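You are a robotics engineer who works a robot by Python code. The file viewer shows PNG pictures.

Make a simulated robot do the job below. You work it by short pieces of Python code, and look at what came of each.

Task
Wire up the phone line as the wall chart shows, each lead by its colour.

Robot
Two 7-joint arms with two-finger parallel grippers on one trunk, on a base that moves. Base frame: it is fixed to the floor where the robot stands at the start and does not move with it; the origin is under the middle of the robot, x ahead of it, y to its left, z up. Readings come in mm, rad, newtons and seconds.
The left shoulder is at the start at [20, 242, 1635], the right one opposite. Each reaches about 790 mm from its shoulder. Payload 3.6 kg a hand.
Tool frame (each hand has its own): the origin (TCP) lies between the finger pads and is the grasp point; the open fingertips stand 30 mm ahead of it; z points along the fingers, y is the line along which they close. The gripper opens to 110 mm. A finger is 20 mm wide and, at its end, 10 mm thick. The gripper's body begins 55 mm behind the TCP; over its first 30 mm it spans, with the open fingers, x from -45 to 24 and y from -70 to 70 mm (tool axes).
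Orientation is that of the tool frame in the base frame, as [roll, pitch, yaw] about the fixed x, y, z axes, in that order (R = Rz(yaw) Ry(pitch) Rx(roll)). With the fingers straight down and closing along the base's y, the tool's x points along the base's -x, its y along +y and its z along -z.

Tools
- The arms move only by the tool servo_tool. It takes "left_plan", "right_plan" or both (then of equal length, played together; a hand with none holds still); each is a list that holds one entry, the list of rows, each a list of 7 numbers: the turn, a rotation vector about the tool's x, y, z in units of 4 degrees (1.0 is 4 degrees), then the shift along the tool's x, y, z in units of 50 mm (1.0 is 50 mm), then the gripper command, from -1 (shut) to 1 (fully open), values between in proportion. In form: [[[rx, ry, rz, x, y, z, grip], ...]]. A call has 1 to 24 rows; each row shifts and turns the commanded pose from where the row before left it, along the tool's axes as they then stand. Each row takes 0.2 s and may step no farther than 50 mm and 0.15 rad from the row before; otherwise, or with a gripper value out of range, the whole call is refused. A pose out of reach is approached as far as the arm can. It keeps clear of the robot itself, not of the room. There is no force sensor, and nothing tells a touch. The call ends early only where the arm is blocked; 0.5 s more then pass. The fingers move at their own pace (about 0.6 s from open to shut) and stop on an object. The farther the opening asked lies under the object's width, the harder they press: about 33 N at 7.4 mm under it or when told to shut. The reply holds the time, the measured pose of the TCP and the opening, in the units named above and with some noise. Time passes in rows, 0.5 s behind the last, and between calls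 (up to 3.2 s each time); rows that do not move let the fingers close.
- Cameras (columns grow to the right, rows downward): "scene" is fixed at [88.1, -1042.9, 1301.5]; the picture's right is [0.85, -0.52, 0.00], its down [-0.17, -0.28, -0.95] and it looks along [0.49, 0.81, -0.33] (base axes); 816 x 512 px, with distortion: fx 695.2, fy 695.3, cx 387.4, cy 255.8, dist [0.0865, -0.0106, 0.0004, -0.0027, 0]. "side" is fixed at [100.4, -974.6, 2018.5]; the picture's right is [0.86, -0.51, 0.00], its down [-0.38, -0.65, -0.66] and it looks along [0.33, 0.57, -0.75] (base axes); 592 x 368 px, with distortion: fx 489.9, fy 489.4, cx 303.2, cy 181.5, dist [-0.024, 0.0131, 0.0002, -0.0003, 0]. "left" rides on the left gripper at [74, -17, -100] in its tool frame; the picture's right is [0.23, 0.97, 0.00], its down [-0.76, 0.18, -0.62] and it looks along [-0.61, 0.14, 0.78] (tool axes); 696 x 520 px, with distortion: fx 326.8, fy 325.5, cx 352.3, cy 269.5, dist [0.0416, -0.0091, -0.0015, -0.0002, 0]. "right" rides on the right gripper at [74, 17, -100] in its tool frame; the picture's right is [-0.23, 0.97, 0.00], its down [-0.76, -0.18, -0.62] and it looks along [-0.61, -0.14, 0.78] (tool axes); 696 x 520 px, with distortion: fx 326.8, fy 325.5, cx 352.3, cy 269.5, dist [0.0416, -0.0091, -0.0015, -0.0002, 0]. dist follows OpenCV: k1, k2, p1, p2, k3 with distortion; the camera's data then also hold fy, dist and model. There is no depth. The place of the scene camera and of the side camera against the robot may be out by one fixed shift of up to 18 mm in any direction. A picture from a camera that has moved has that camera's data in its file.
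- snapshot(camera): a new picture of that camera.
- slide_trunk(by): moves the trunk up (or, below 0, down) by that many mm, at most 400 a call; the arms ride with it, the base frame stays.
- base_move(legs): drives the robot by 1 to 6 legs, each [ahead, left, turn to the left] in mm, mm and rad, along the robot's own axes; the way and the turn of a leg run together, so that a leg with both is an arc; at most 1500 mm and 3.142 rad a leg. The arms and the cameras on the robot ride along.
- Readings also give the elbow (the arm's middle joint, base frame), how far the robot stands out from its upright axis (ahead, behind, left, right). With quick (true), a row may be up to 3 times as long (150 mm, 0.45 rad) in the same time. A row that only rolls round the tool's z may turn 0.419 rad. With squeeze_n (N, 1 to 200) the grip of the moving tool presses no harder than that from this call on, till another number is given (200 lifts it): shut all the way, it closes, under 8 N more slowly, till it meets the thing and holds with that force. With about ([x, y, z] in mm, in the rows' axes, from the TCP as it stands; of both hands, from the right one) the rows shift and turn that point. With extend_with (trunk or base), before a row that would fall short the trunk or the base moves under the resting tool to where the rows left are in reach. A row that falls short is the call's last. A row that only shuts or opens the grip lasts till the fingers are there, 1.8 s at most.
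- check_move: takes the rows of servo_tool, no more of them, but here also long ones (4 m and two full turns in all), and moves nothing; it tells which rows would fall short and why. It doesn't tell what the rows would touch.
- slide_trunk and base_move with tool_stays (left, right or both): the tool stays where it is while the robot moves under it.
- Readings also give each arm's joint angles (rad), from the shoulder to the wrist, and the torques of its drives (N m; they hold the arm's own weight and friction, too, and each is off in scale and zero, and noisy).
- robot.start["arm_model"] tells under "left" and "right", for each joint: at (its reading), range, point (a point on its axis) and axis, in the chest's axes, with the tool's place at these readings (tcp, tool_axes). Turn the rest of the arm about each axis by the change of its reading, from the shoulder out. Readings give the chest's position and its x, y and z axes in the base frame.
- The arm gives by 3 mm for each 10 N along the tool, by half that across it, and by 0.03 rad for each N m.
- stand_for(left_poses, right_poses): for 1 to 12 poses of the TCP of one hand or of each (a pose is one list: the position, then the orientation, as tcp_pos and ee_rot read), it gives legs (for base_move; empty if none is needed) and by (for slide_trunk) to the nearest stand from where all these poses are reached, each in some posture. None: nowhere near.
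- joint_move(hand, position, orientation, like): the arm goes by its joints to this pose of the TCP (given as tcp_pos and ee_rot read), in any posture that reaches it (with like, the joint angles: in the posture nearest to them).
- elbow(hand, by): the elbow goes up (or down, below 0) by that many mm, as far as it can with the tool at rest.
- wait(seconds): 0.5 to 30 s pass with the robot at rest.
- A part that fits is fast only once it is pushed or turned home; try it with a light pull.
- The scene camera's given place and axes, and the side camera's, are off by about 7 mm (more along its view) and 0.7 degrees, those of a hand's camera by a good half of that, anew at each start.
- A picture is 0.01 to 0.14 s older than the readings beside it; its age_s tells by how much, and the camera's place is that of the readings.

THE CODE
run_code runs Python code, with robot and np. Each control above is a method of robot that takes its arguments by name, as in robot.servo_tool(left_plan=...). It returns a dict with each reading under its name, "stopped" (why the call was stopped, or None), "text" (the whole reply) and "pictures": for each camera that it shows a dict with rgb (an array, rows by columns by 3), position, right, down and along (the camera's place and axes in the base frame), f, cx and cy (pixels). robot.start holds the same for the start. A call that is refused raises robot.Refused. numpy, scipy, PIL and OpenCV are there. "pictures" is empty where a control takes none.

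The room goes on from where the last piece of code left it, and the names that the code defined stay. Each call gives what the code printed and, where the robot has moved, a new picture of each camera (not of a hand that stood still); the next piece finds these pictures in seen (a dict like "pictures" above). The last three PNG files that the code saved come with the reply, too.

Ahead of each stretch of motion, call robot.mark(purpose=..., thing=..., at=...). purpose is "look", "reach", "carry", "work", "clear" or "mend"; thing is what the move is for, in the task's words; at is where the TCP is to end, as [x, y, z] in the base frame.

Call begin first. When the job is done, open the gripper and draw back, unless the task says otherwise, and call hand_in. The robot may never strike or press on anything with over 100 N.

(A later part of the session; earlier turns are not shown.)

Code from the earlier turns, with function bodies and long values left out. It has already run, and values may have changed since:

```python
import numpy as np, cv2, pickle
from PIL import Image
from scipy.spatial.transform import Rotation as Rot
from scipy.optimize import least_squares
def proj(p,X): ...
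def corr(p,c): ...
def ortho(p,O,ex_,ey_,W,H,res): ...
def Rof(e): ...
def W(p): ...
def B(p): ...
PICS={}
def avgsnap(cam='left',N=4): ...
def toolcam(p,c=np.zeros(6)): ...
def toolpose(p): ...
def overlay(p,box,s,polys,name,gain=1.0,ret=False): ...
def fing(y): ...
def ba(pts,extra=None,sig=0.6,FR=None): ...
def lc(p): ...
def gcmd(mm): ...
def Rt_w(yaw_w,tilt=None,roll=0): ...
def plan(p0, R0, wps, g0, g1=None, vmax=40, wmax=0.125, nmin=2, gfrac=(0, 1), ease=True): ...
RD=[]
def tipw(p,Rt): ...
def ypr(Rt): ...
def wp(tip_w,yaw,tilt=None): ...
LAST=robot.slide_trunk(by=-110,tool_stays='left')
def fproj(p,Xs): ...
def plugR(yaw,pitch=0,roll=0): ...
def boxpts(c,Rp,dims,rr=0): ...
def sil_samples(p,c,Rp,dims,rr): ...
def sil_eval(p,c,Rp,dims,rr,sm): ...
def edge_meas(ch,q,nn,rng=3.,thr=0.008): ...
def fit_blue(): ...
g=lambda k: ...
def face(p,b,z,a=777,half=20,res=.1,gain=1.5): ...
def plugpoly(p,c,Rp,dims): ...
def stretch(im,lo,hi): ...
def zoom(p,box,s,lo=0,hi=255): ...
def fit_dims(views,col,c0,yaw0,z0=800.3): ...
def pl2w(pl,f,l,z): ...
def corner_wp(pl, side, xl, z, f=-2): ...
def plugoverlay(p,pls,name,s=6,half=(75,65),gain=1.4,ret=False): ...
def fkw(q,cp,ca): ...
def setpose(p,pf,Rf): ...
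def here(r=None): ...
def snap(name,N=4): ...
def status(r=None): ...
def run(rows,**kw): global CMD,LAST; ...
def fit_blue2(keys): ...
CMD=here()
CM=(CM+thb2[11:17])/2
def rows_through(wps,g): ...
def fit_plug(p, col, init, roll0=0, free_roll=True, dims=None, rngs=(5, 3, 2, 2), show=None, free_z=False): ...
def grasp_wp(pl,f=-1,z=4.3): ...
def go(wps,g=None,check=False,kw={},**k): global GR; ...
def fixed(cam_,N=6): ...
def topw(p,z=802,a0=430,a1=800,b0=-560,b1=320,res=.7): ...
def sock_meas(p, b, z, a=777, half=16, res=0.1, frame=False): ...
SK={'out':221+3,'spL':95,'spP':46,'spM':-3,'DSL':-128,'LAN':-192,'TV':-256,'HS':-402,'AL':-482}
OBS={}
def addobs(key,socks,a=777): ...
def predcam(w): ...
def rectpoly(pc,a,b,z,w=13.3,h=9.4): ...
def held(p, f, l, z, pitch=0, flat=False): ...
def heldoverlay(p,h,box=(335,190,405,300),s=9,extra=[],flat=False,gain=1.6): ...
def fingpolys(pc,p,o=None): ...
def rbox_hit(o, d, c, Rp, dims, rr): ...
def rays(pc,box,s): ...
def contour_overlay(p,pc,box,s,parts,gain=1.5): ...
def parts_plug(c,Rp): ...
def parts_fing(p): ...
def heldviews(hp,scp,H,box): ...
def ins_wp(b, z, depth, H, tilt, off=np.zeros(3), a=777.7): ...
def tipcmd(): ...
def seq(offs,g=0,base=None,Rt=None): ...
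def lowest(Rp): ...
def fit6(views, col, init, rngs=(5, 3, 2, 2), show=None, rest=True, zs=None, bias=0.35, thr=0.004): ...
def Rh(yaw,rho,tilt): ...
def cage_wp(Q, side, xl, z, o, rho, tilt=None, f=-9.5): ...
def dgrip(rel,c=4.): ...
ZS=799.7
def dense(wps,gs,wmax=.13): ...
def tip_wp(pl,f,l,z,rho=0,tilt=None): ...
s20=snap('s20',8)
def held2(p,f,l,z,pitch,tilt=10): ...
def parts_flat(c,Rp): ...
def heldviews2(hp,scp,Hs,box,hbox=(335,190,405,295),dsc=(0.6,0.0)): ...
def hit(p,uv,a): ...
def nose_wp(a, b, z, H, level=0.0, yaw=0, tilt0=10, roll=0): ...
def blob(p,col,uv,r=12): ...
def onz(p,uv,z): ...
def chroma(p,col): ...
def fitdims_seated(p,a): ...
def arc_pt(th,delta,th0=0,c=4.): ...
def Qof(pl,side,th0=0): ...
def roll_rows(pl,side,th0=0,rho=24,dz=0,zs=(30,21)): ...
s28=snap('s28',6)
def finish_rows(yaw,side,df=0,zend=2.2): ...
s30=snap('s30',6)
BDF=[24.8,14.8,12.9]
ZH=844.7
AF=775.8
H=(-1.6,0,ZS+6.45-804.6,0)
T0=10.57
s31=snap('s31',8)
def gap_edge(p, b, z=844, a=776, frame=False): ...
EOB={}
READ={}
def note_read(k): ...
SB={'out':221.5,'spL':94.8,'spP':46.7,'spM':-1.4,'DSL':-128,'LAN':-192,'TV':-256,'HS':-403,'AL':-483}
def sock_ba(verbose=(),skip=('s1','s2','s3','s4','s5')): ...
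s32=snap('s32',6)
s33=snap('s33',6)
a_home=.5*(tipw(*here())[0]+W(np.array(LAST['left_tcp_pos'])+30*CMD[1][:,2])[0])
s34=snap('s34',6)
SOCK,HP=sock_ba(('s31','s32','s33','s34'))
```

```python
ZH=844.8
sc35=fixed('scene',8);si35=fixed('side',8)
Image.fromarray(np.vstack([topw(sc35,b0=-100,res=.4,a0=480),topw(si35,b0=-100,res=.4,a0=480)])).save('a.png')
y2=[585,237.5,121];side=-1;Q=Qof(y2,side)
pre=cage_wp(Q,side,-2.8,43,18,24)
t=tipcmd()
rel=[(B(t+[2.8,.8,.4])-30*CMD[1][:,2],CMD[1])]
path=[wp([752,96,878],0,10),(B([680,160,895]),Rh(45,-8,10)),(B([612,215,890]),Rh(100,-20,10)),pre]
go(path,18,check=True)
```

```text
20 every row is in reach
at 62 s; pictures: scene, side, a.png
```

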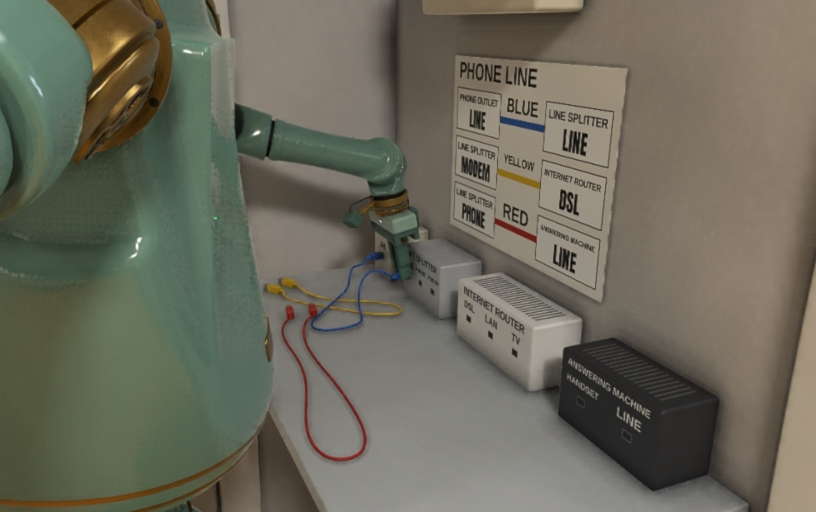

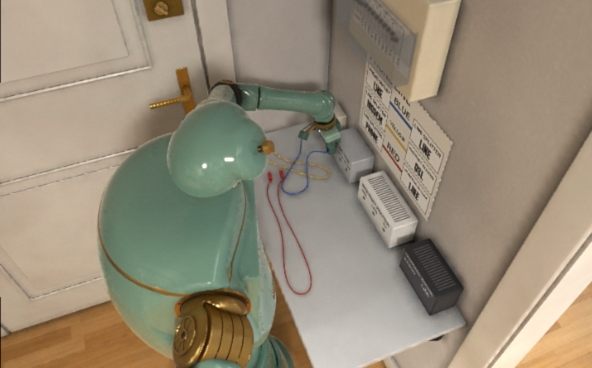

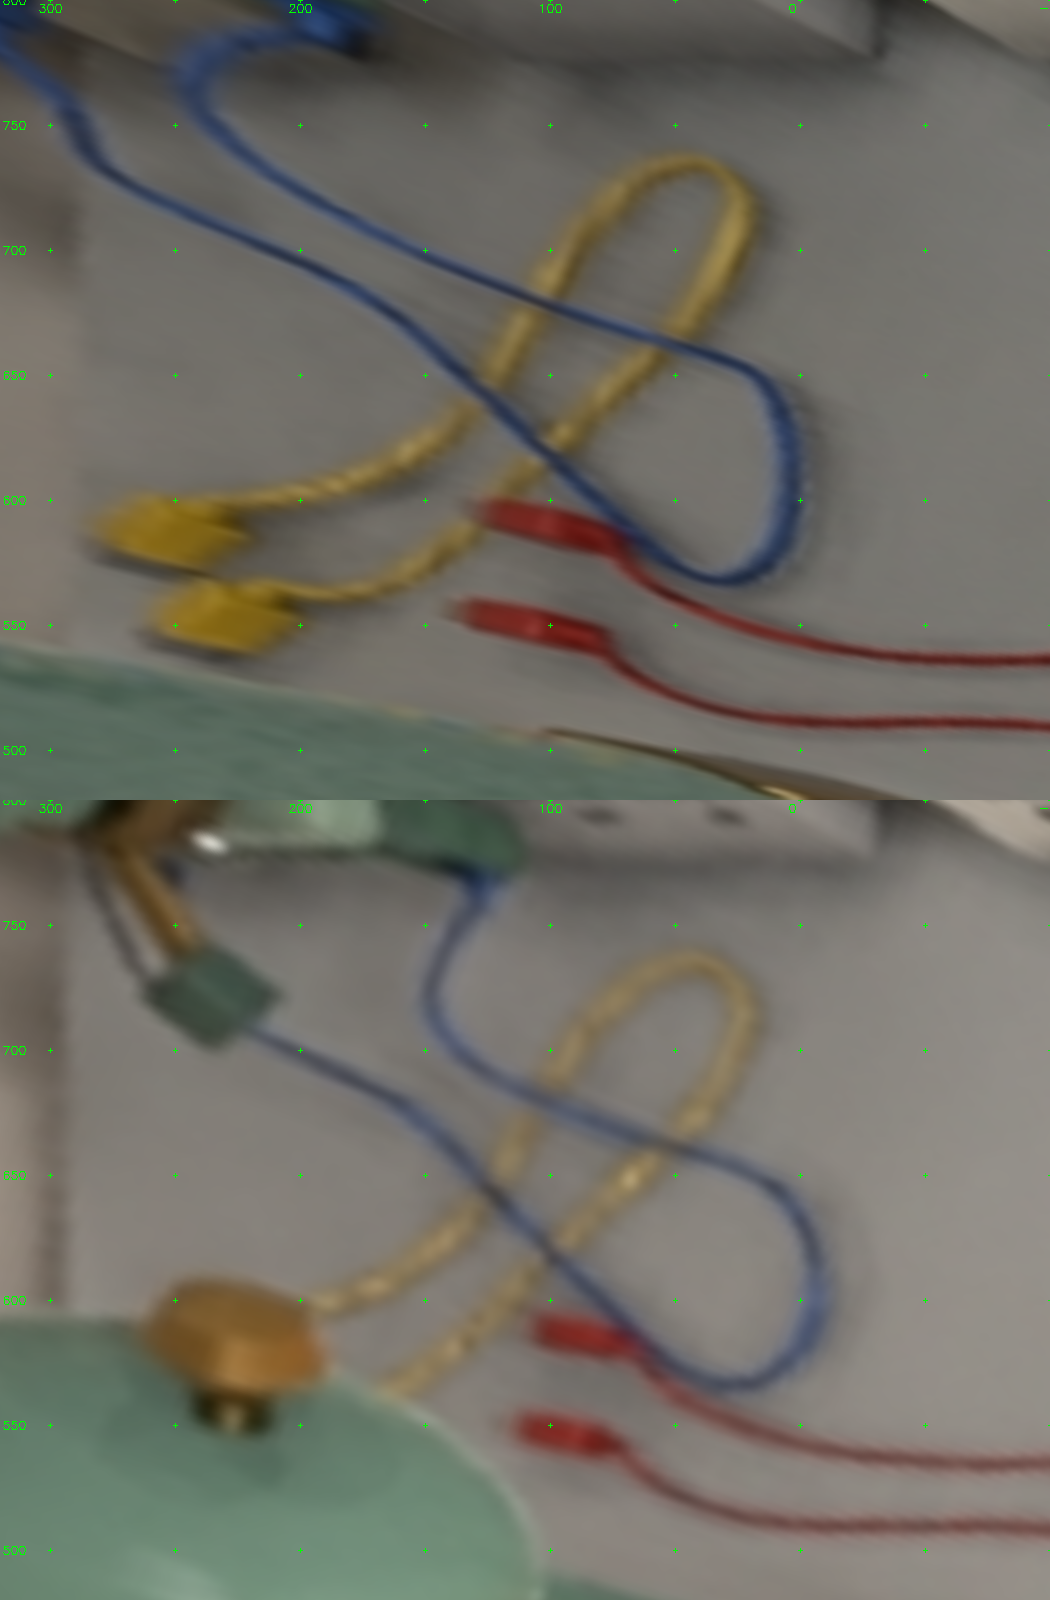

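```python
robot.mark(purpose="clear",thing="blue plug in the line splitter",at=[float(a) for a in path[0][0]])
run(rows_through(rel+rel,[0,28]));GR=28
robot.mark(purpose="reach",thing="yellow lead's first plug",at=[float(a) for a in cage_wp(Q,side,-2.8,15,18,24)[0]])
go(path,18,gfrac=(.3,.7))
s36=snap('s36',6)
c,Rp,th=fit6([s36],'y',[y2[0],y2[1],y2[2],0,90],show='a.png',bias=0)
```

```text
t 67.2 tip(w) [578.34 233.55 838.28] ypr [125.12   9.07 -24.25] | read-fk [-0.73 -1.58  2.01] open 17.5
  fk-cmd [-1.07 -0.71 -2.3 ] [ 0.02 -0.05  0.07]
  q [-0.733, 0.565, 0.761, 1.845, 0.927, -1.368, 2.457] elbow [ 247.   87. 1086.] chest z 1275.4 tq [-1.73, 8.97, 5.55, 3.9, -0.3, 0.14, 0.19]
centre [583.95 238.08 807.52] yaw,pitch,roll [121.51  -0.    85.16] res 0.17 [58]
at 67 s; pictures: scene, left, side, a.png
```

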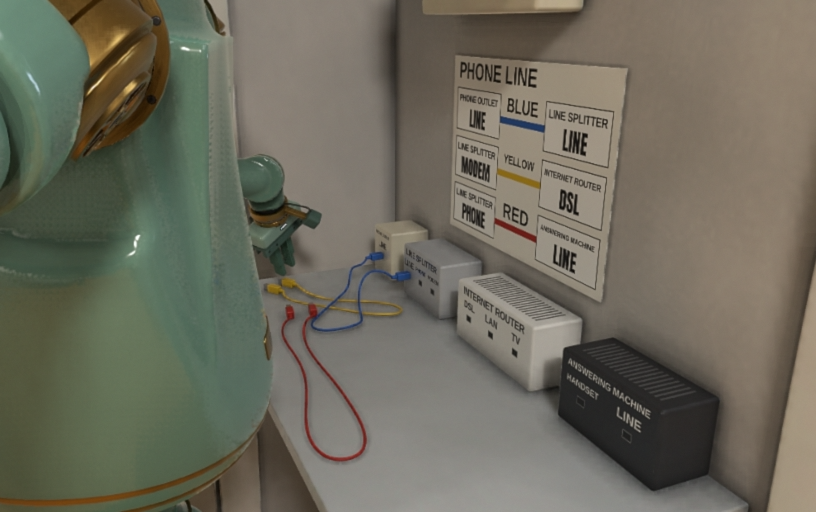

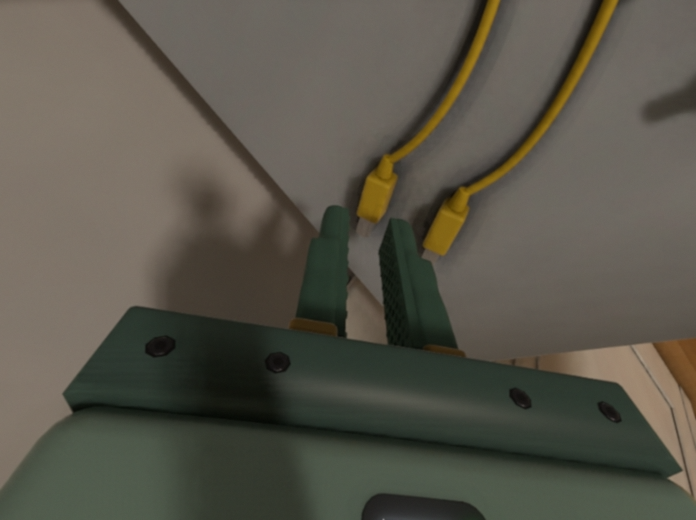

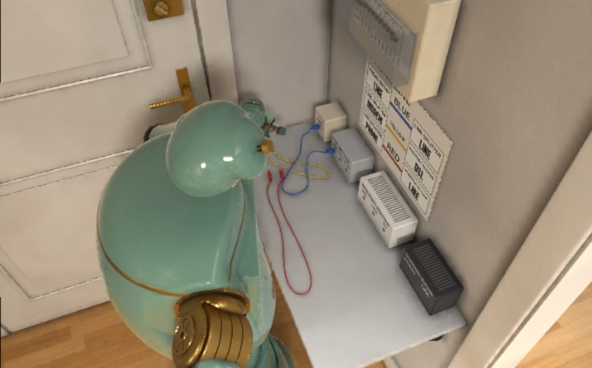

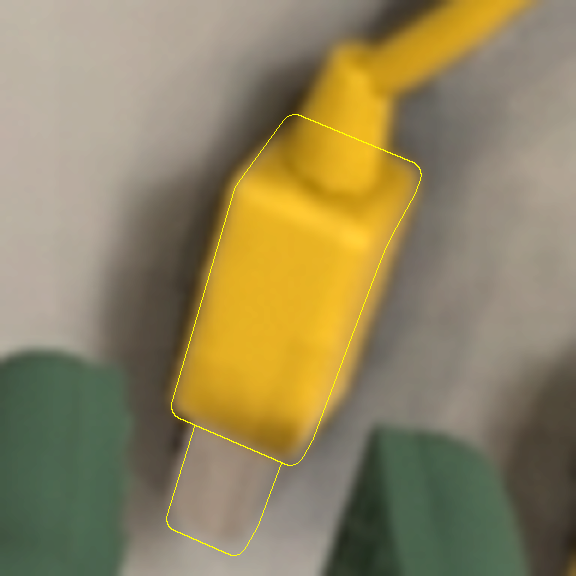

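```python
def chroma(p,col):
    im=p['rgb'].astype(float)/255;R_,G_,B_=im[...,0],im[...,1],im[...,2]
    if col=='b':
        im=im**2.2;R_,G_,B_=im[...,0],im[...,1],im[...,2]
        return B_-(.9 if p.get('name')=='left' else 1.0)*R_
    if col=='r':return (R_-1.18*G_)*.3
    return (G_-1.13*B_)*.3
c,Rp,th=fit6([s36],'y',[584,238,121.5,0,90],show='a.png',bias=0.3)
c1_,_,th1=fit6([s36],'y',[550,216,121,0,90],show='b.png',bias=0.3)
```

```text
centre [584.33 236.91 808.65] yaw,pitch,roll [120.52  -5.38  83.76] res 0.28 [58]
centre [551.17 216.76 807.12] yaw,pitch,roll [123.23  -0.    89.77] res 0.59 [58]
at 67 s; pictures: a.png, b.png
```

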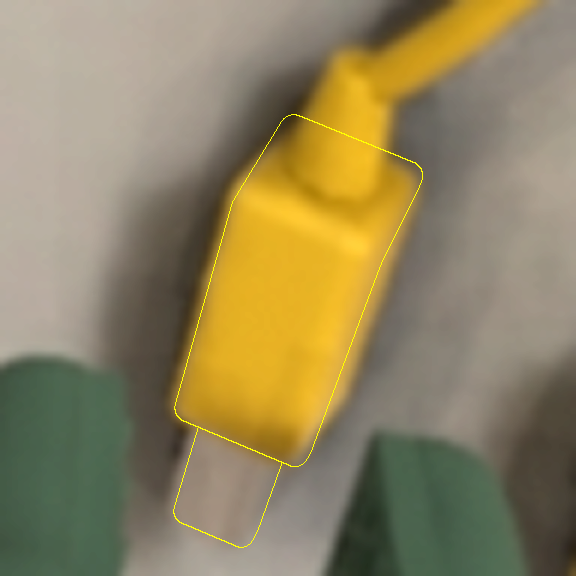

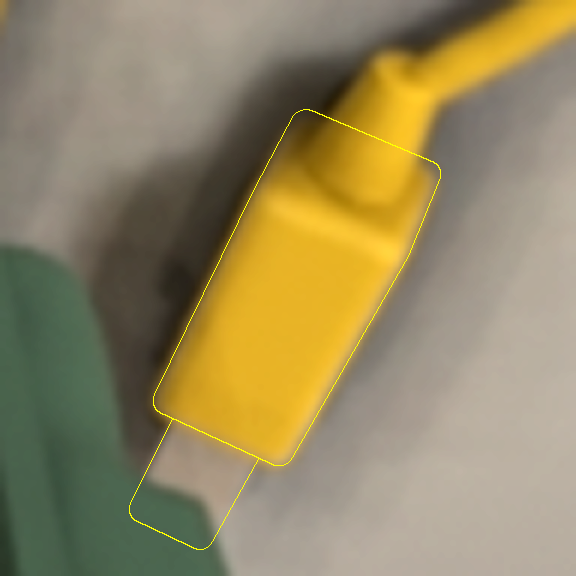

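```python
def fit3(p,col,init,roll=90,bias=.2,show=None,rngs=(4,3,2,2),zs=None):
    pc=lc(p);ch=chroma(p,col);zs=zs or ZS
    def mod(t):
        Rp=plugR(t[2],0,roll);return B([t[0],t[1],zs-lowest(Rp)]),Rp,BDF,1.2
    th=np.array(init,float)
    for rng in rngs:
        sm=sil_samples(pc,*mod(th));q,nn=sil_eval(pc,*mod(th),sm)
        c,Rp,_,_=mod(th);bt=proj(pc,[c+Rp@[-12,0,0],c+Rp@[-23,0,0]]);d=bt[1]-bt[0];tt=np.clip((q-bt[0])@d/(d@d),0,1)
        far=np.linalg.norm(q-bt[0]-tt[:,None]*d,axis=1)>11
        m=edge_meas(ch,q,nn,rng,thr=.004);ok=~np.isnan(m[:,0])&far;sm=np.array(sm)[ok];m=m[ok]
        def f(t):
            q,nn=sil_eval(pc,*mod(t),sm);return np.r_[(((m-q)*nn).sum(1)-bias)/.7,(t-init)/[10,10,10]]
        s=least_squares(f,th,loss='soft_l1');th=s.x
    c,Rp,_,_=mod(th)
    if show:
        u=proj(pc,c).astype(int);hw=48
        im=contour_overlay(p,pc,(u[0]-hw,u[1]-hw,u[0]+hw,u[1]+hw),6,parts_flat(c,Rp),1.3)
        for a in m:cv2.circle(im,tuple(((a-[u[0]-hw,u[1]-hw]+.5)*6).astype(int).tolist()),2,(255,0,255),-1)
        Image.fromarray(im).save(show)
    print(th,'res',np.round(np.median(np.abs(s.fun))*.7,2),ok.sum());return th
y2f=fit3(s36,'y',[584,238,121.5],show='a.png');y1f=fit3(s36,'y',[551,216.7,122],show='b.png')
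```

```text
[584.09 237.96 120.39] res 0.52 56
[551.08 216.78 123.4 ] res 0.66 58
at 67 s; pictures: a.png, b.png
```

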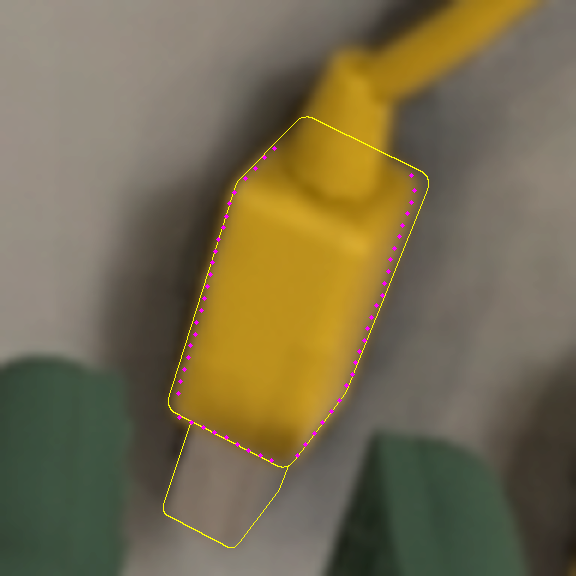

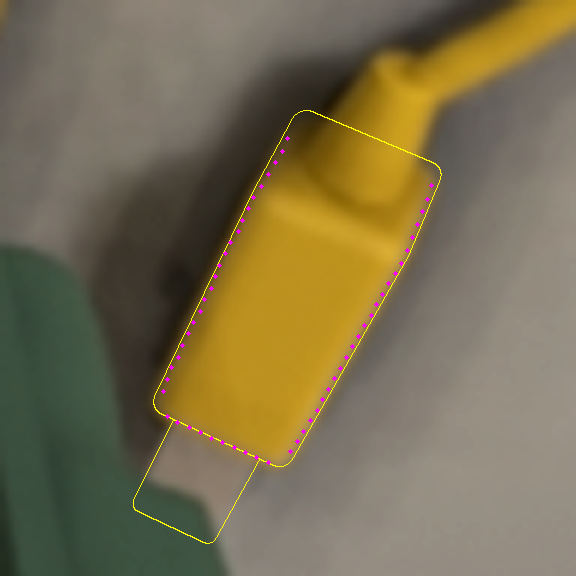

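```python
y2=[584.8,238.5,121.5];side=-1
robot.mark(purpose="work",thing="yellow lead's first plug: roll it flat",at=[float(a) for a in cage_wp(Qof(y2,side),side,15,2,15,0)[0]])
run(roll_rows(y2,side,dz=.5),squeeze_n=4);GR=0;status()
s37=snap('s37',6)
Image.fromarray(np.hstack([zoom(s37,(320,170,420,290),6,10,200),zoom(s28,(320,170,420,290),6,10,200)])).save('b.png')
```

```text
t 70.1 tip(w) [588.84 240.21 808.68] ypr [125.44   8.86 -23.15] | read-fk [-1.09  0.08 -0.64] open 16.8
  fk-cmd [-0.01 -0.89 -0.55] [-0.   -0.34  0.17]
  q [-0.648, 0.586, 0.695, 1.707, 0.894, -1.306, 2.409] elbow [ 266.   85. 1074.] chest z 1275.8 tq [-1.76, 10.04, 5.26, 3.16, -0.19, 0.19, 0.18]
at 70 s; pictures: scene, left, side, b.png
```

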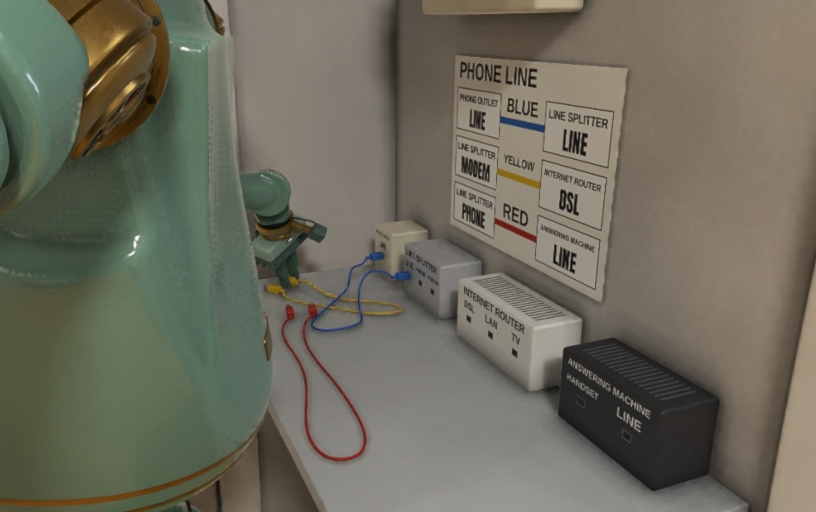

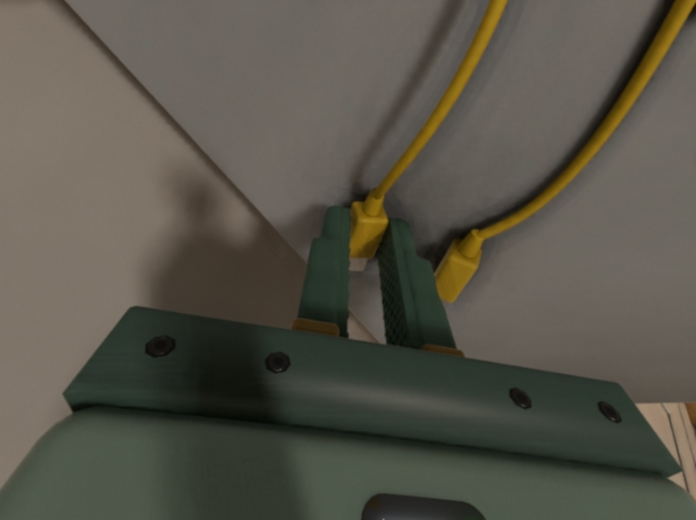

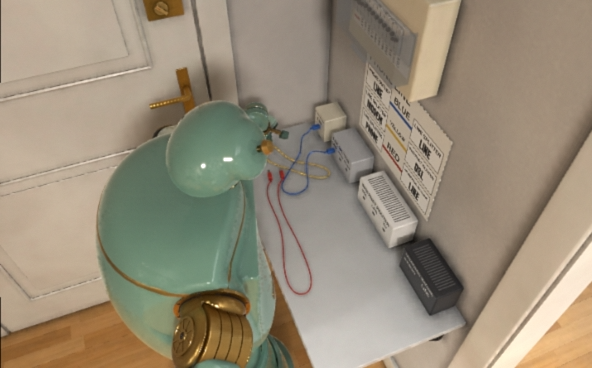

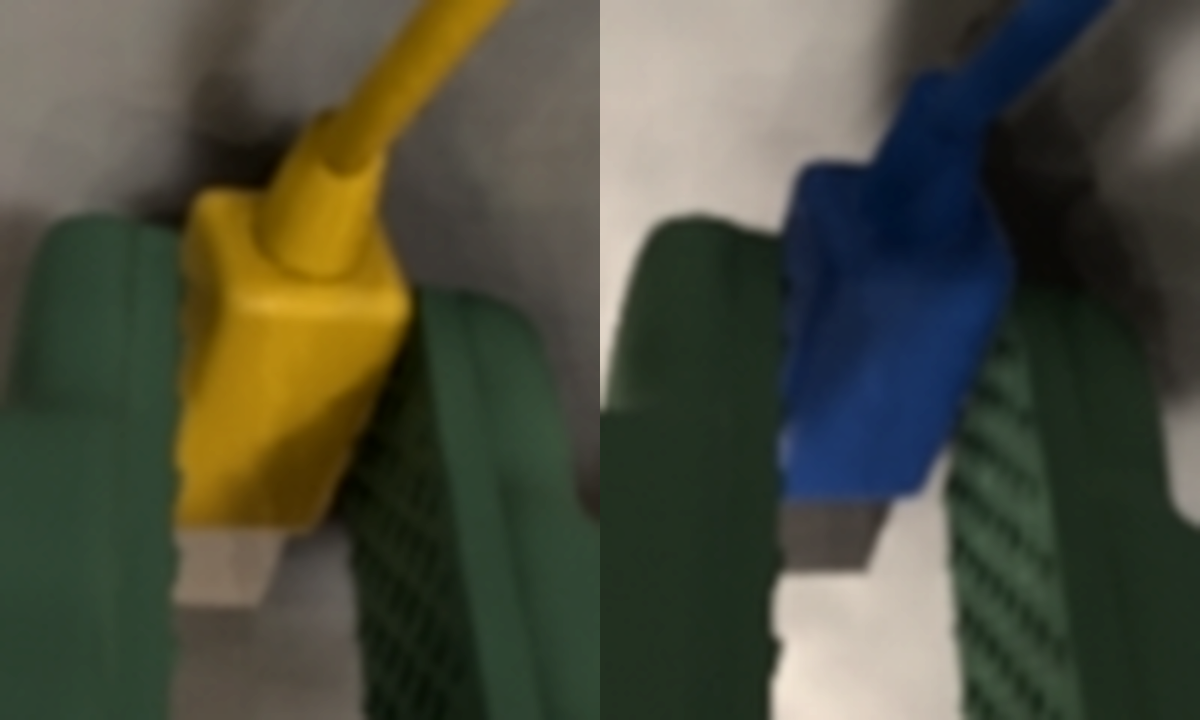

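```python
run(finish_rows(y2[2],side,0,zend=2.5));status()
run(rows_through([CMD],0),squeeze_n=200);status()
s38=snap('s38',6)
Image.fromarray(np.hstack([zoom(s38,(335,185,405,305),7,10,200),zoom(s30,(335,185,405,305),7,10,200),zoom(s20,(335,185,405,305),7,10,150)])).save('b.png')
```

```text
t 71.5 tip(w) [591.92 242.13 801.37] ypr [121.42   9.62   0.29] | read-fk [-0.2  -0.71  0.26] open 14.7
  fk-cmd [-0.35 -1.06 -0.83] [-0.08 -0.38  0.29]
  q [-0.461, 0.846, 0.548, 1.382, 1.344, -1.7, 2.416] elbow [ 351.  122. 1094.] chest z 1275.8 tq [0.76, 12.72, 5.22, 2.33, -0.25, 0.16, 0.17]
t 72.1 tip(w) [592.09 241.91 801.09] ypr [121.3    9.71   0.29] | read-fk [-0.02 -0.28  0.54] open 13.8
  fk-cmd [-0.17 -1.28 -1.11] [-0.2  -0.29  0.29]
  q [-0.461, 0.846, 0.546, 1.384, 1.342, -1.7, 2.417] elbow [ 351.  122. 1094.] chest z 1275.8 tq [0.99, 12.34, 4.77, 2.38, 0.09, 0.12, 0.12]
at 72 s; pictures: scene, left, side, b.png
```

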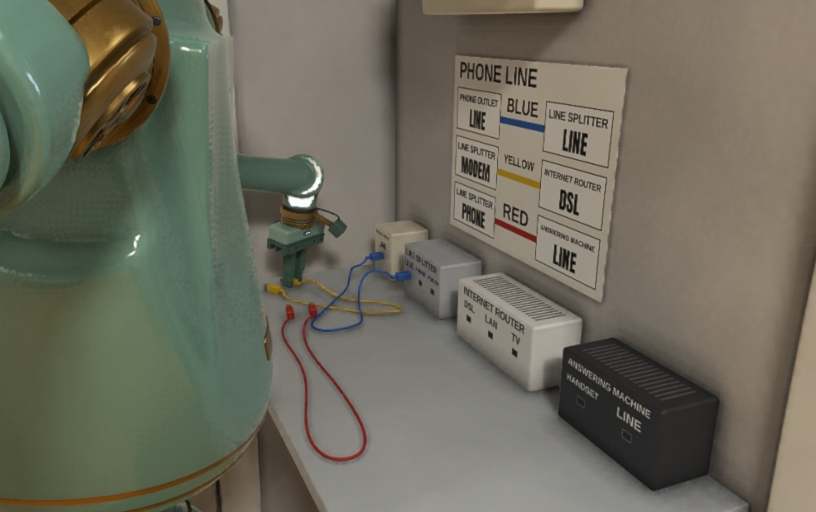

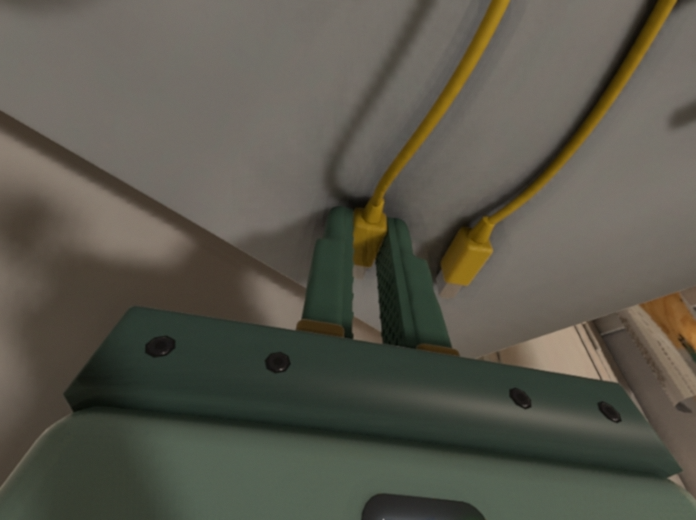

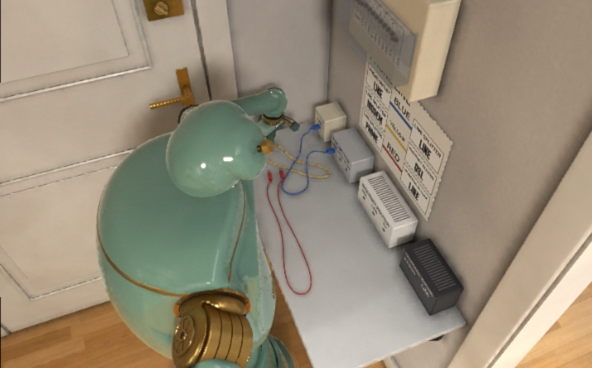

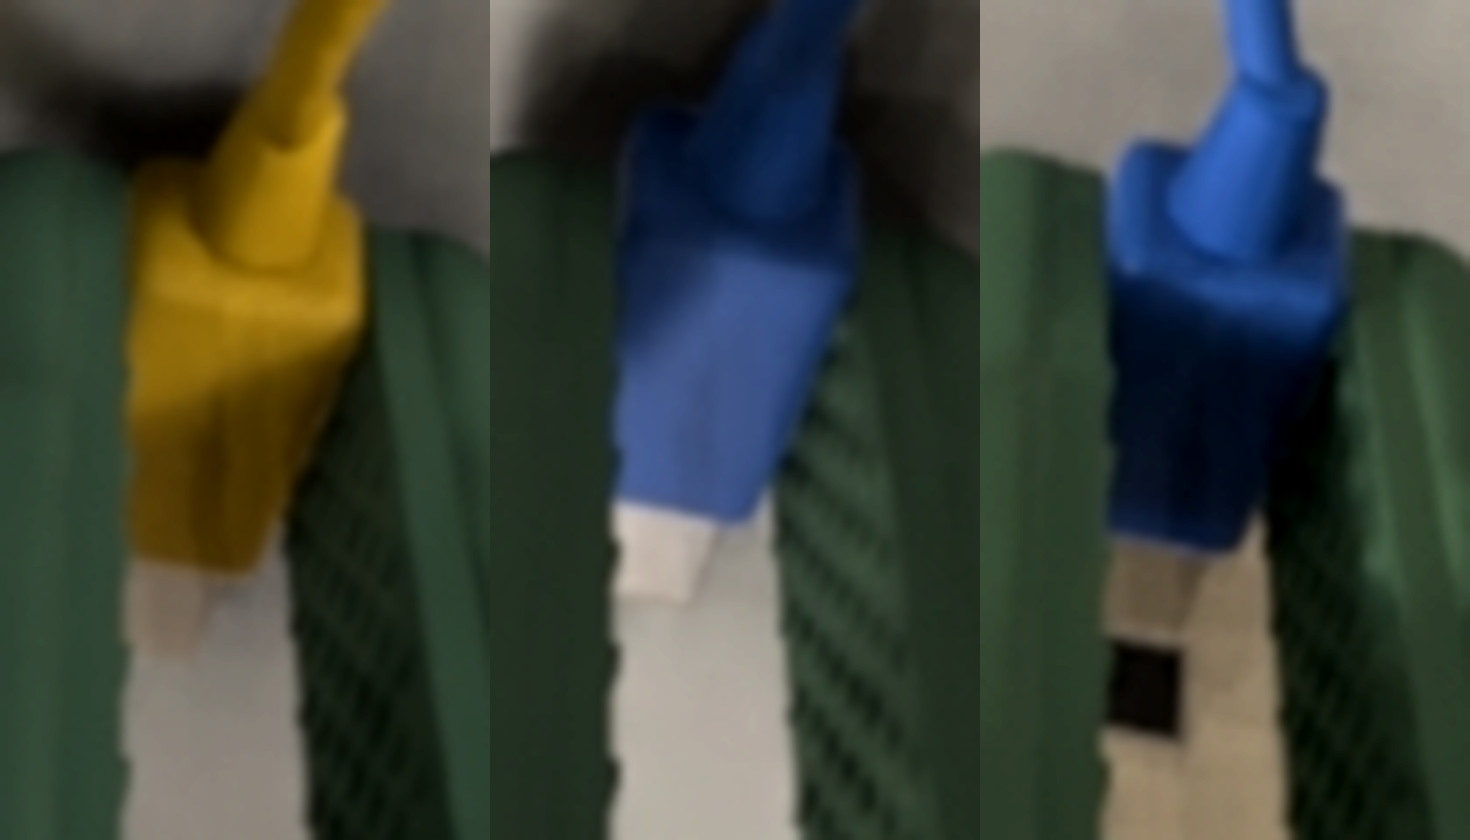

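```python
H=(0.1,0,4.7,1);T0=9.7
robot.mark(purpose="carry",thing="yellow lead's first plug to the line splitter MODEM",at=[float(a) for a in nose_wp(AF+12,-1.5,ZH,H,tilt0=T0)[0]])
path=[wp([592,240,835],118),wp([604,205,905],85),wp([665,85,925],35),wp([720,5,872],3),nose_wp(AF-12,-3.5,ZH,H,tilt0=T0)]
go(path,check=True);go(path)
s39=snap('s39',8);sc39=fixed('scene',10)
Image.fromarray(np.hstack([zoom(s39,(335,195,405,315),7,10,150),zoom(sc39,(388,270,448,326),15,20,170)])).save('a.png')
```

```text
19 every row is in reach
t 76.3 tip(w) [739.46  -3.01 839.84] ypr [ 0.28  8.65 -0.08] | read-fk [ 0.23 -0.41 -2.3 ] open 13.8
  fk-cmd [ 0.84  0.49 -0.26] [ 0.28 -0.05 -0.08]
  q [-0.003, 0.977, -0.112, 1.759, 1.37, -1.637, 0.986] elbow [ 442.  108. 1094.] chest z 1274.3 tq [6.19, 12.34, 6.16, 3.54, -0.05, 0.26, 0.2]
at 76 s; pictures: scene, left, side, a.png
```

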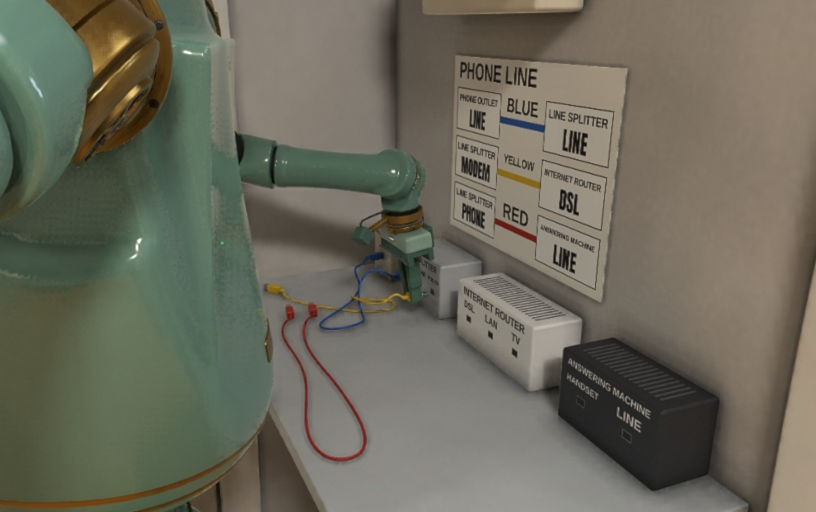

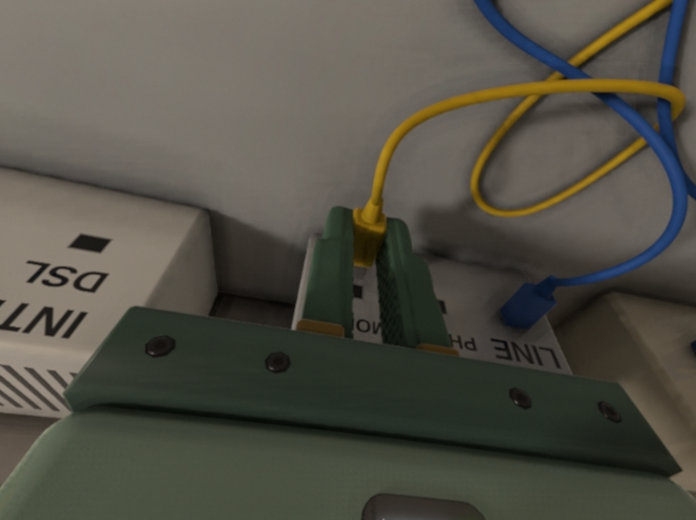

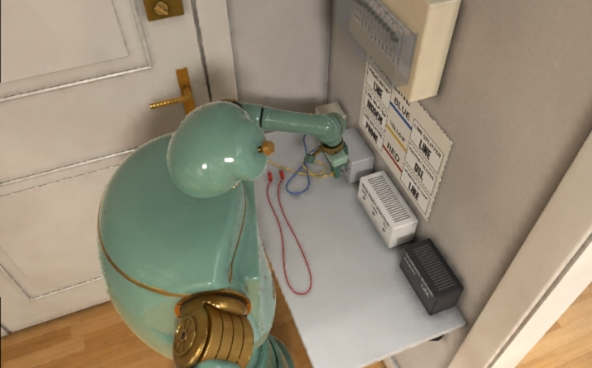

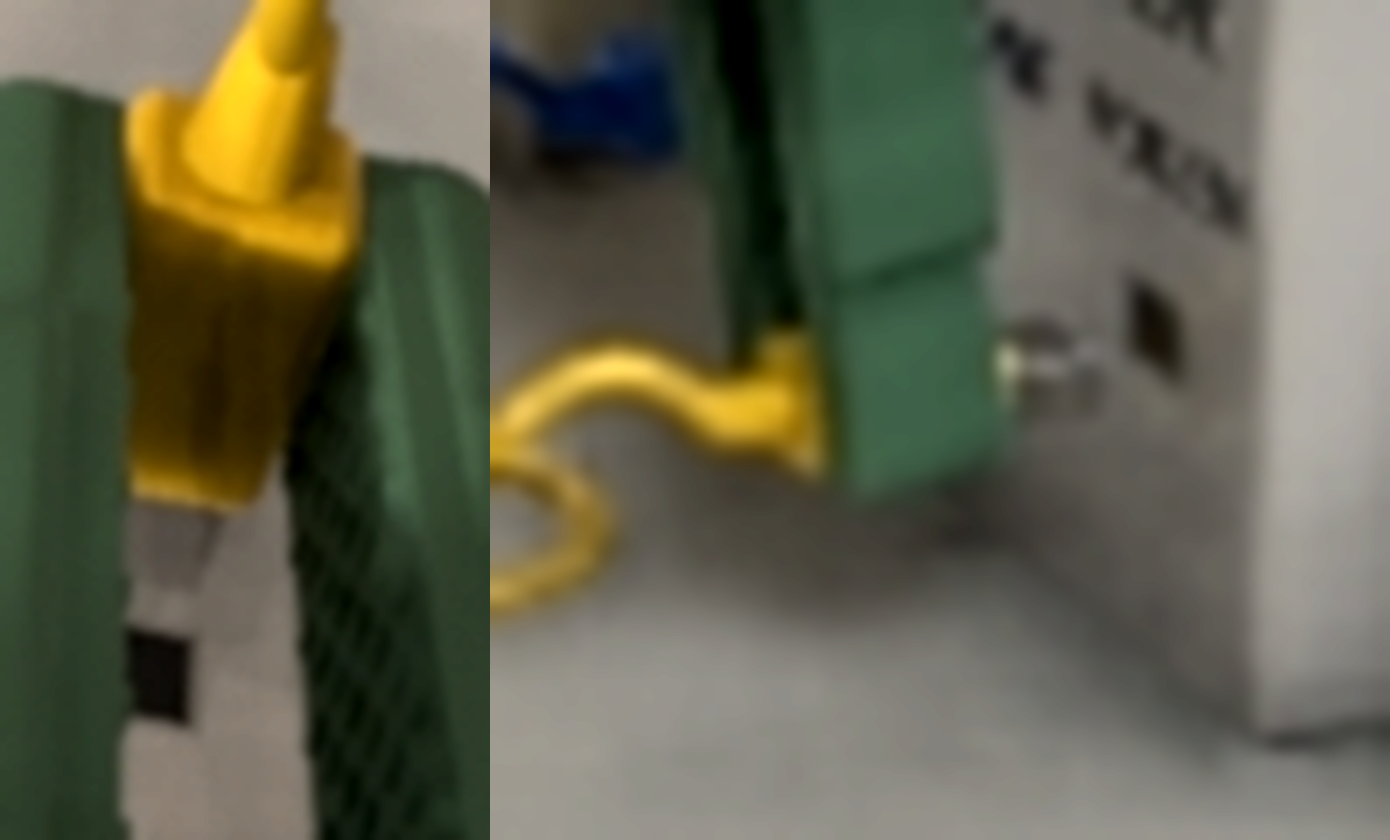

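```python
SB.update({k:v[1] for k,v in SOCK.items()});SK.update(SB)
uv,info=gap_edge(s39,SB['spM']);print(uv,info);EOB[('s39','spM')]=uv
addobs('s39',['DSL'],777)
SOCK,HP=sock_ba(('s39',))
c,Rp=held2({'tp':HP['s39'][0],'tR':HP['s39'][1]},*H,tilt=T0);print('nose',W(c+Rp@[25,0,0]),'cmd',tipcmd())
```

```text
[362.03 291.82] (np.float64(-1.38), 845.73, 0.979)
s39 DSL [ 89.98 242.76] (np.float64(-126.29), 844.95, 0.997)
face a 777.69 z 842.67 slope -0.0018 {'DSL': -127.78, 'LAN': -192.21, 'out': 222.04, 'spL': 94.69, 'spM': -1.33, 'spP': 46.7} dcam [-0.01 -0.   -0.09] rms 0.22
s39 tip [739.23  -3.48 838.59] ypr [ 0.25  8.64 -0.06] vs fk [-0.22 -0.47 -1.25]
nose [764.42  -3.37 843.26] cmd [738.62  -3.5  840.1 ]
at 76 s; pictures: none, as the robot has not moved
```

```python
robot.mark(purpose="work",thing="yellow plug into the line splitter MODEM",at=[float(a) for a in nose_wp(AF+12,-1.4,ZH,H,tilt0=T0)[0]])
run(seq([(5,2,1.4),(9,2.1,1.4),(12,2.1,1.4),(15,2.1,1.4),(18,2.1,1.4)]));status()
s40=snap('s40',6)
Image.fromarray(np.hstack([zoom(s39,(335,195,405,315),7,10,150),zoom(s40,(335,195,405,315),7,10,150)])).save('a.png')
```

```text
t 77.8 tip(w) [755.06  -2.52 840.48] ypr [ 0.34  8.41 -0.1 ] | read-fk [-0.43  1.76  0.25] open 13.8
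  fk-cmd [-1.56 -1.12 -1.03] [ 0.34 -0.29 -0.1 ]
  q [0.077, 0.958, -0.145, 1.693, 1.382, -1.662, 0.96] elbow [ 454.   99. 1090.] chest z 1274.0 tq [8.2, 11.61, 6.06, 3.28, -0.2, 0.46, 0.19]
at 78 s; pictures: scene, left, side, a.png
```

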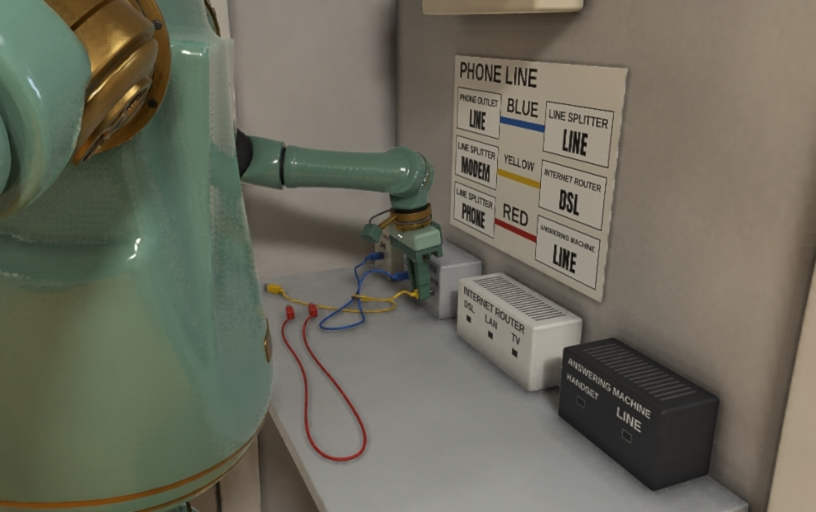

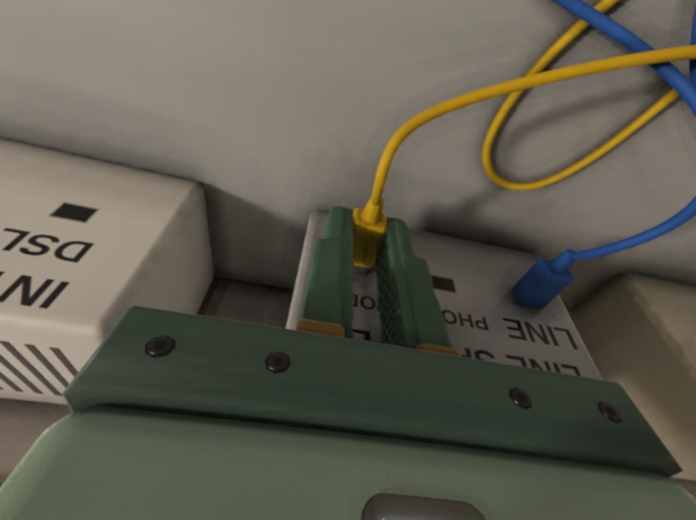

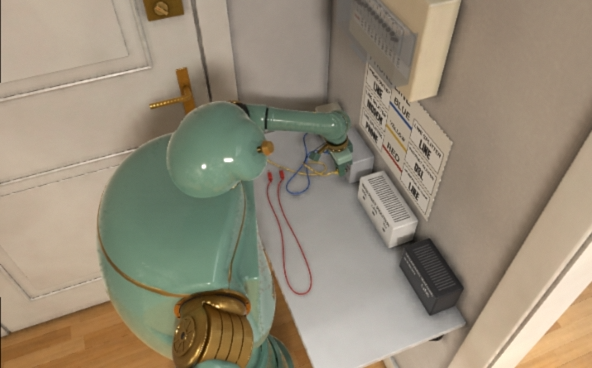

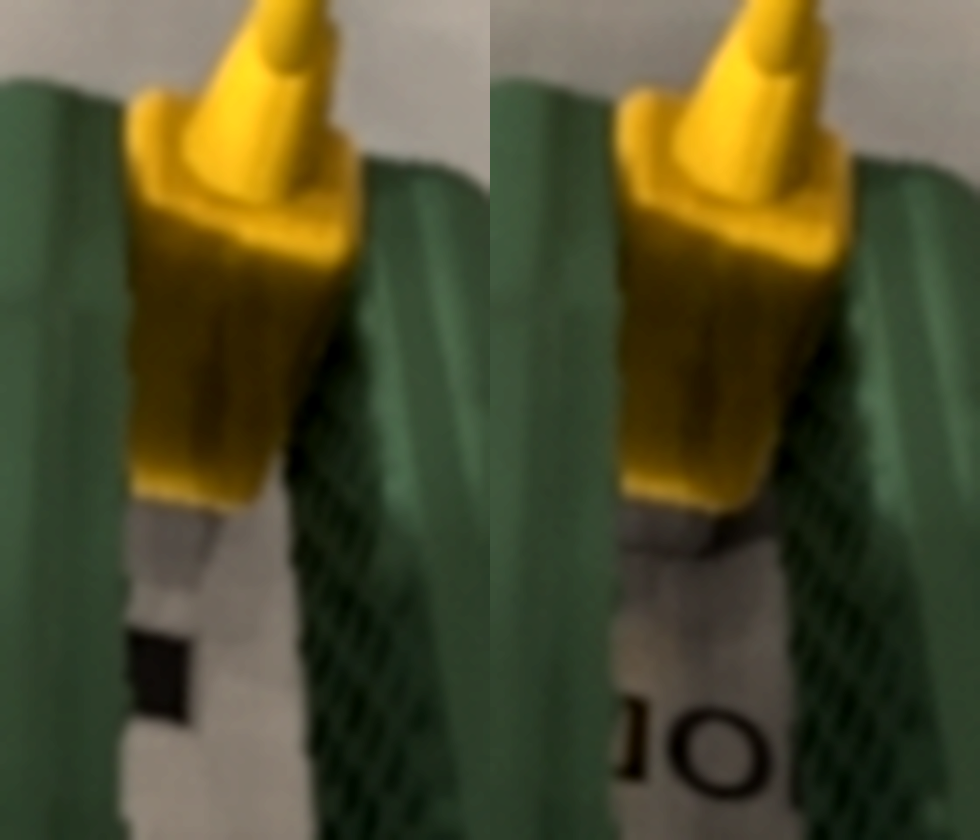

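```python
def tip_now(): return .6*tipw(*here())+.4*W(np.array(LAST['left_tcp_pos'])+30*here()[1][:,2])
def press_pull(n1,n2,a_cmd,others=()):
    d=a_cmd-tipcmd()[0];N=int(np.ceil(d/3.2))
    run(seq([(d*(i+1)/N,0,0) for i in range(N)]));status()
    p1=snap(n1,6);addobs(n1,others,777);a_home=tip_now()[0];print('home',a_home)
    run(seq([(-4,0,0),(a_home-1.5-tipcmd()[0],0,0),(a_home-3.2-tipcmd()[0],0,0)]));status()
    p2=snap(n2,6);addobs(n2,others,777)
    Image.fromarray(np.hstack([zoom(p1,(335,195,405,325),7,10,150),zoom(p2,(335,195,405,325),7,10,150)])).save('a.png')
press_pull('s41','s42',770,['DSL'])
SOCK,HP=sock_ba(('s41','s42'))
```

```text
t 79.0 tip(w) [762.21  -2.69 839.93] ypr [ 0.17  7.77 -0.13] | read-fk [ 0.56 -0.42  1.14] open 13.8
  fk-cmd [-7.79 -1.29 -1.57] [ 0.17 -0.93 -0.13]
  q [0.131, 0.944, -0.171, 1.646, 1.395, -1.684, 0.942] elbow [ 461.   94. 1088.] chest z 1273.4 tq [13.91, 13.14, 9.25, 3.31, -1.61, 2.15, 0.18]
s41 DSL [ 67.72 199.37] (np.float64(-128.69), 842.55, 0.997)
home 762.4310191501579
t 79.9 tip(w) [762.14  -1.22 841.23] ypr [ 0.22  8.92 -0.11] | read-fk [ 0.71 -1.85 -0.57] open 13.8
  fk-cmd [ 2.91  0.18 -0.27] [ 0.22  0.22 -0.11]
  q [0.091, 0.956, -0.15, 1.681, 1.375, -1.653, 0.949] elbow [ 457.   98. 1092.] chest z 1274.5 tq [5.53, 11.7, 4.68, 3.32, 0.7, -0.55, 0.13]
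s42 DSL [ 67.61 198.6 ] (np.float64(-127.49), 843.65, 0.997)
face a 777.86 z 842.58 slope -0.0013 {'DSL': -128.34, 'LAN': -192.86, 'out': 222.07, 'spL': 94.58, 'spM': -1.54, 'spP': 46.52} dcam [-0.02 -0.   -0.08] rms 0.22
s41 tip [762.87  -2.01 840.22] ypr [ 0.18  7.78 -0.12] vs fk [0.66 0.68 0.29]
s42 tip [762.52  -1.46 840.73] ypr [ 0.23  8.92 -0.09] vs fk [ 0.38 -0.24 -0.5 ]
at 80 s; pictures: scene, left, side, a.png
```

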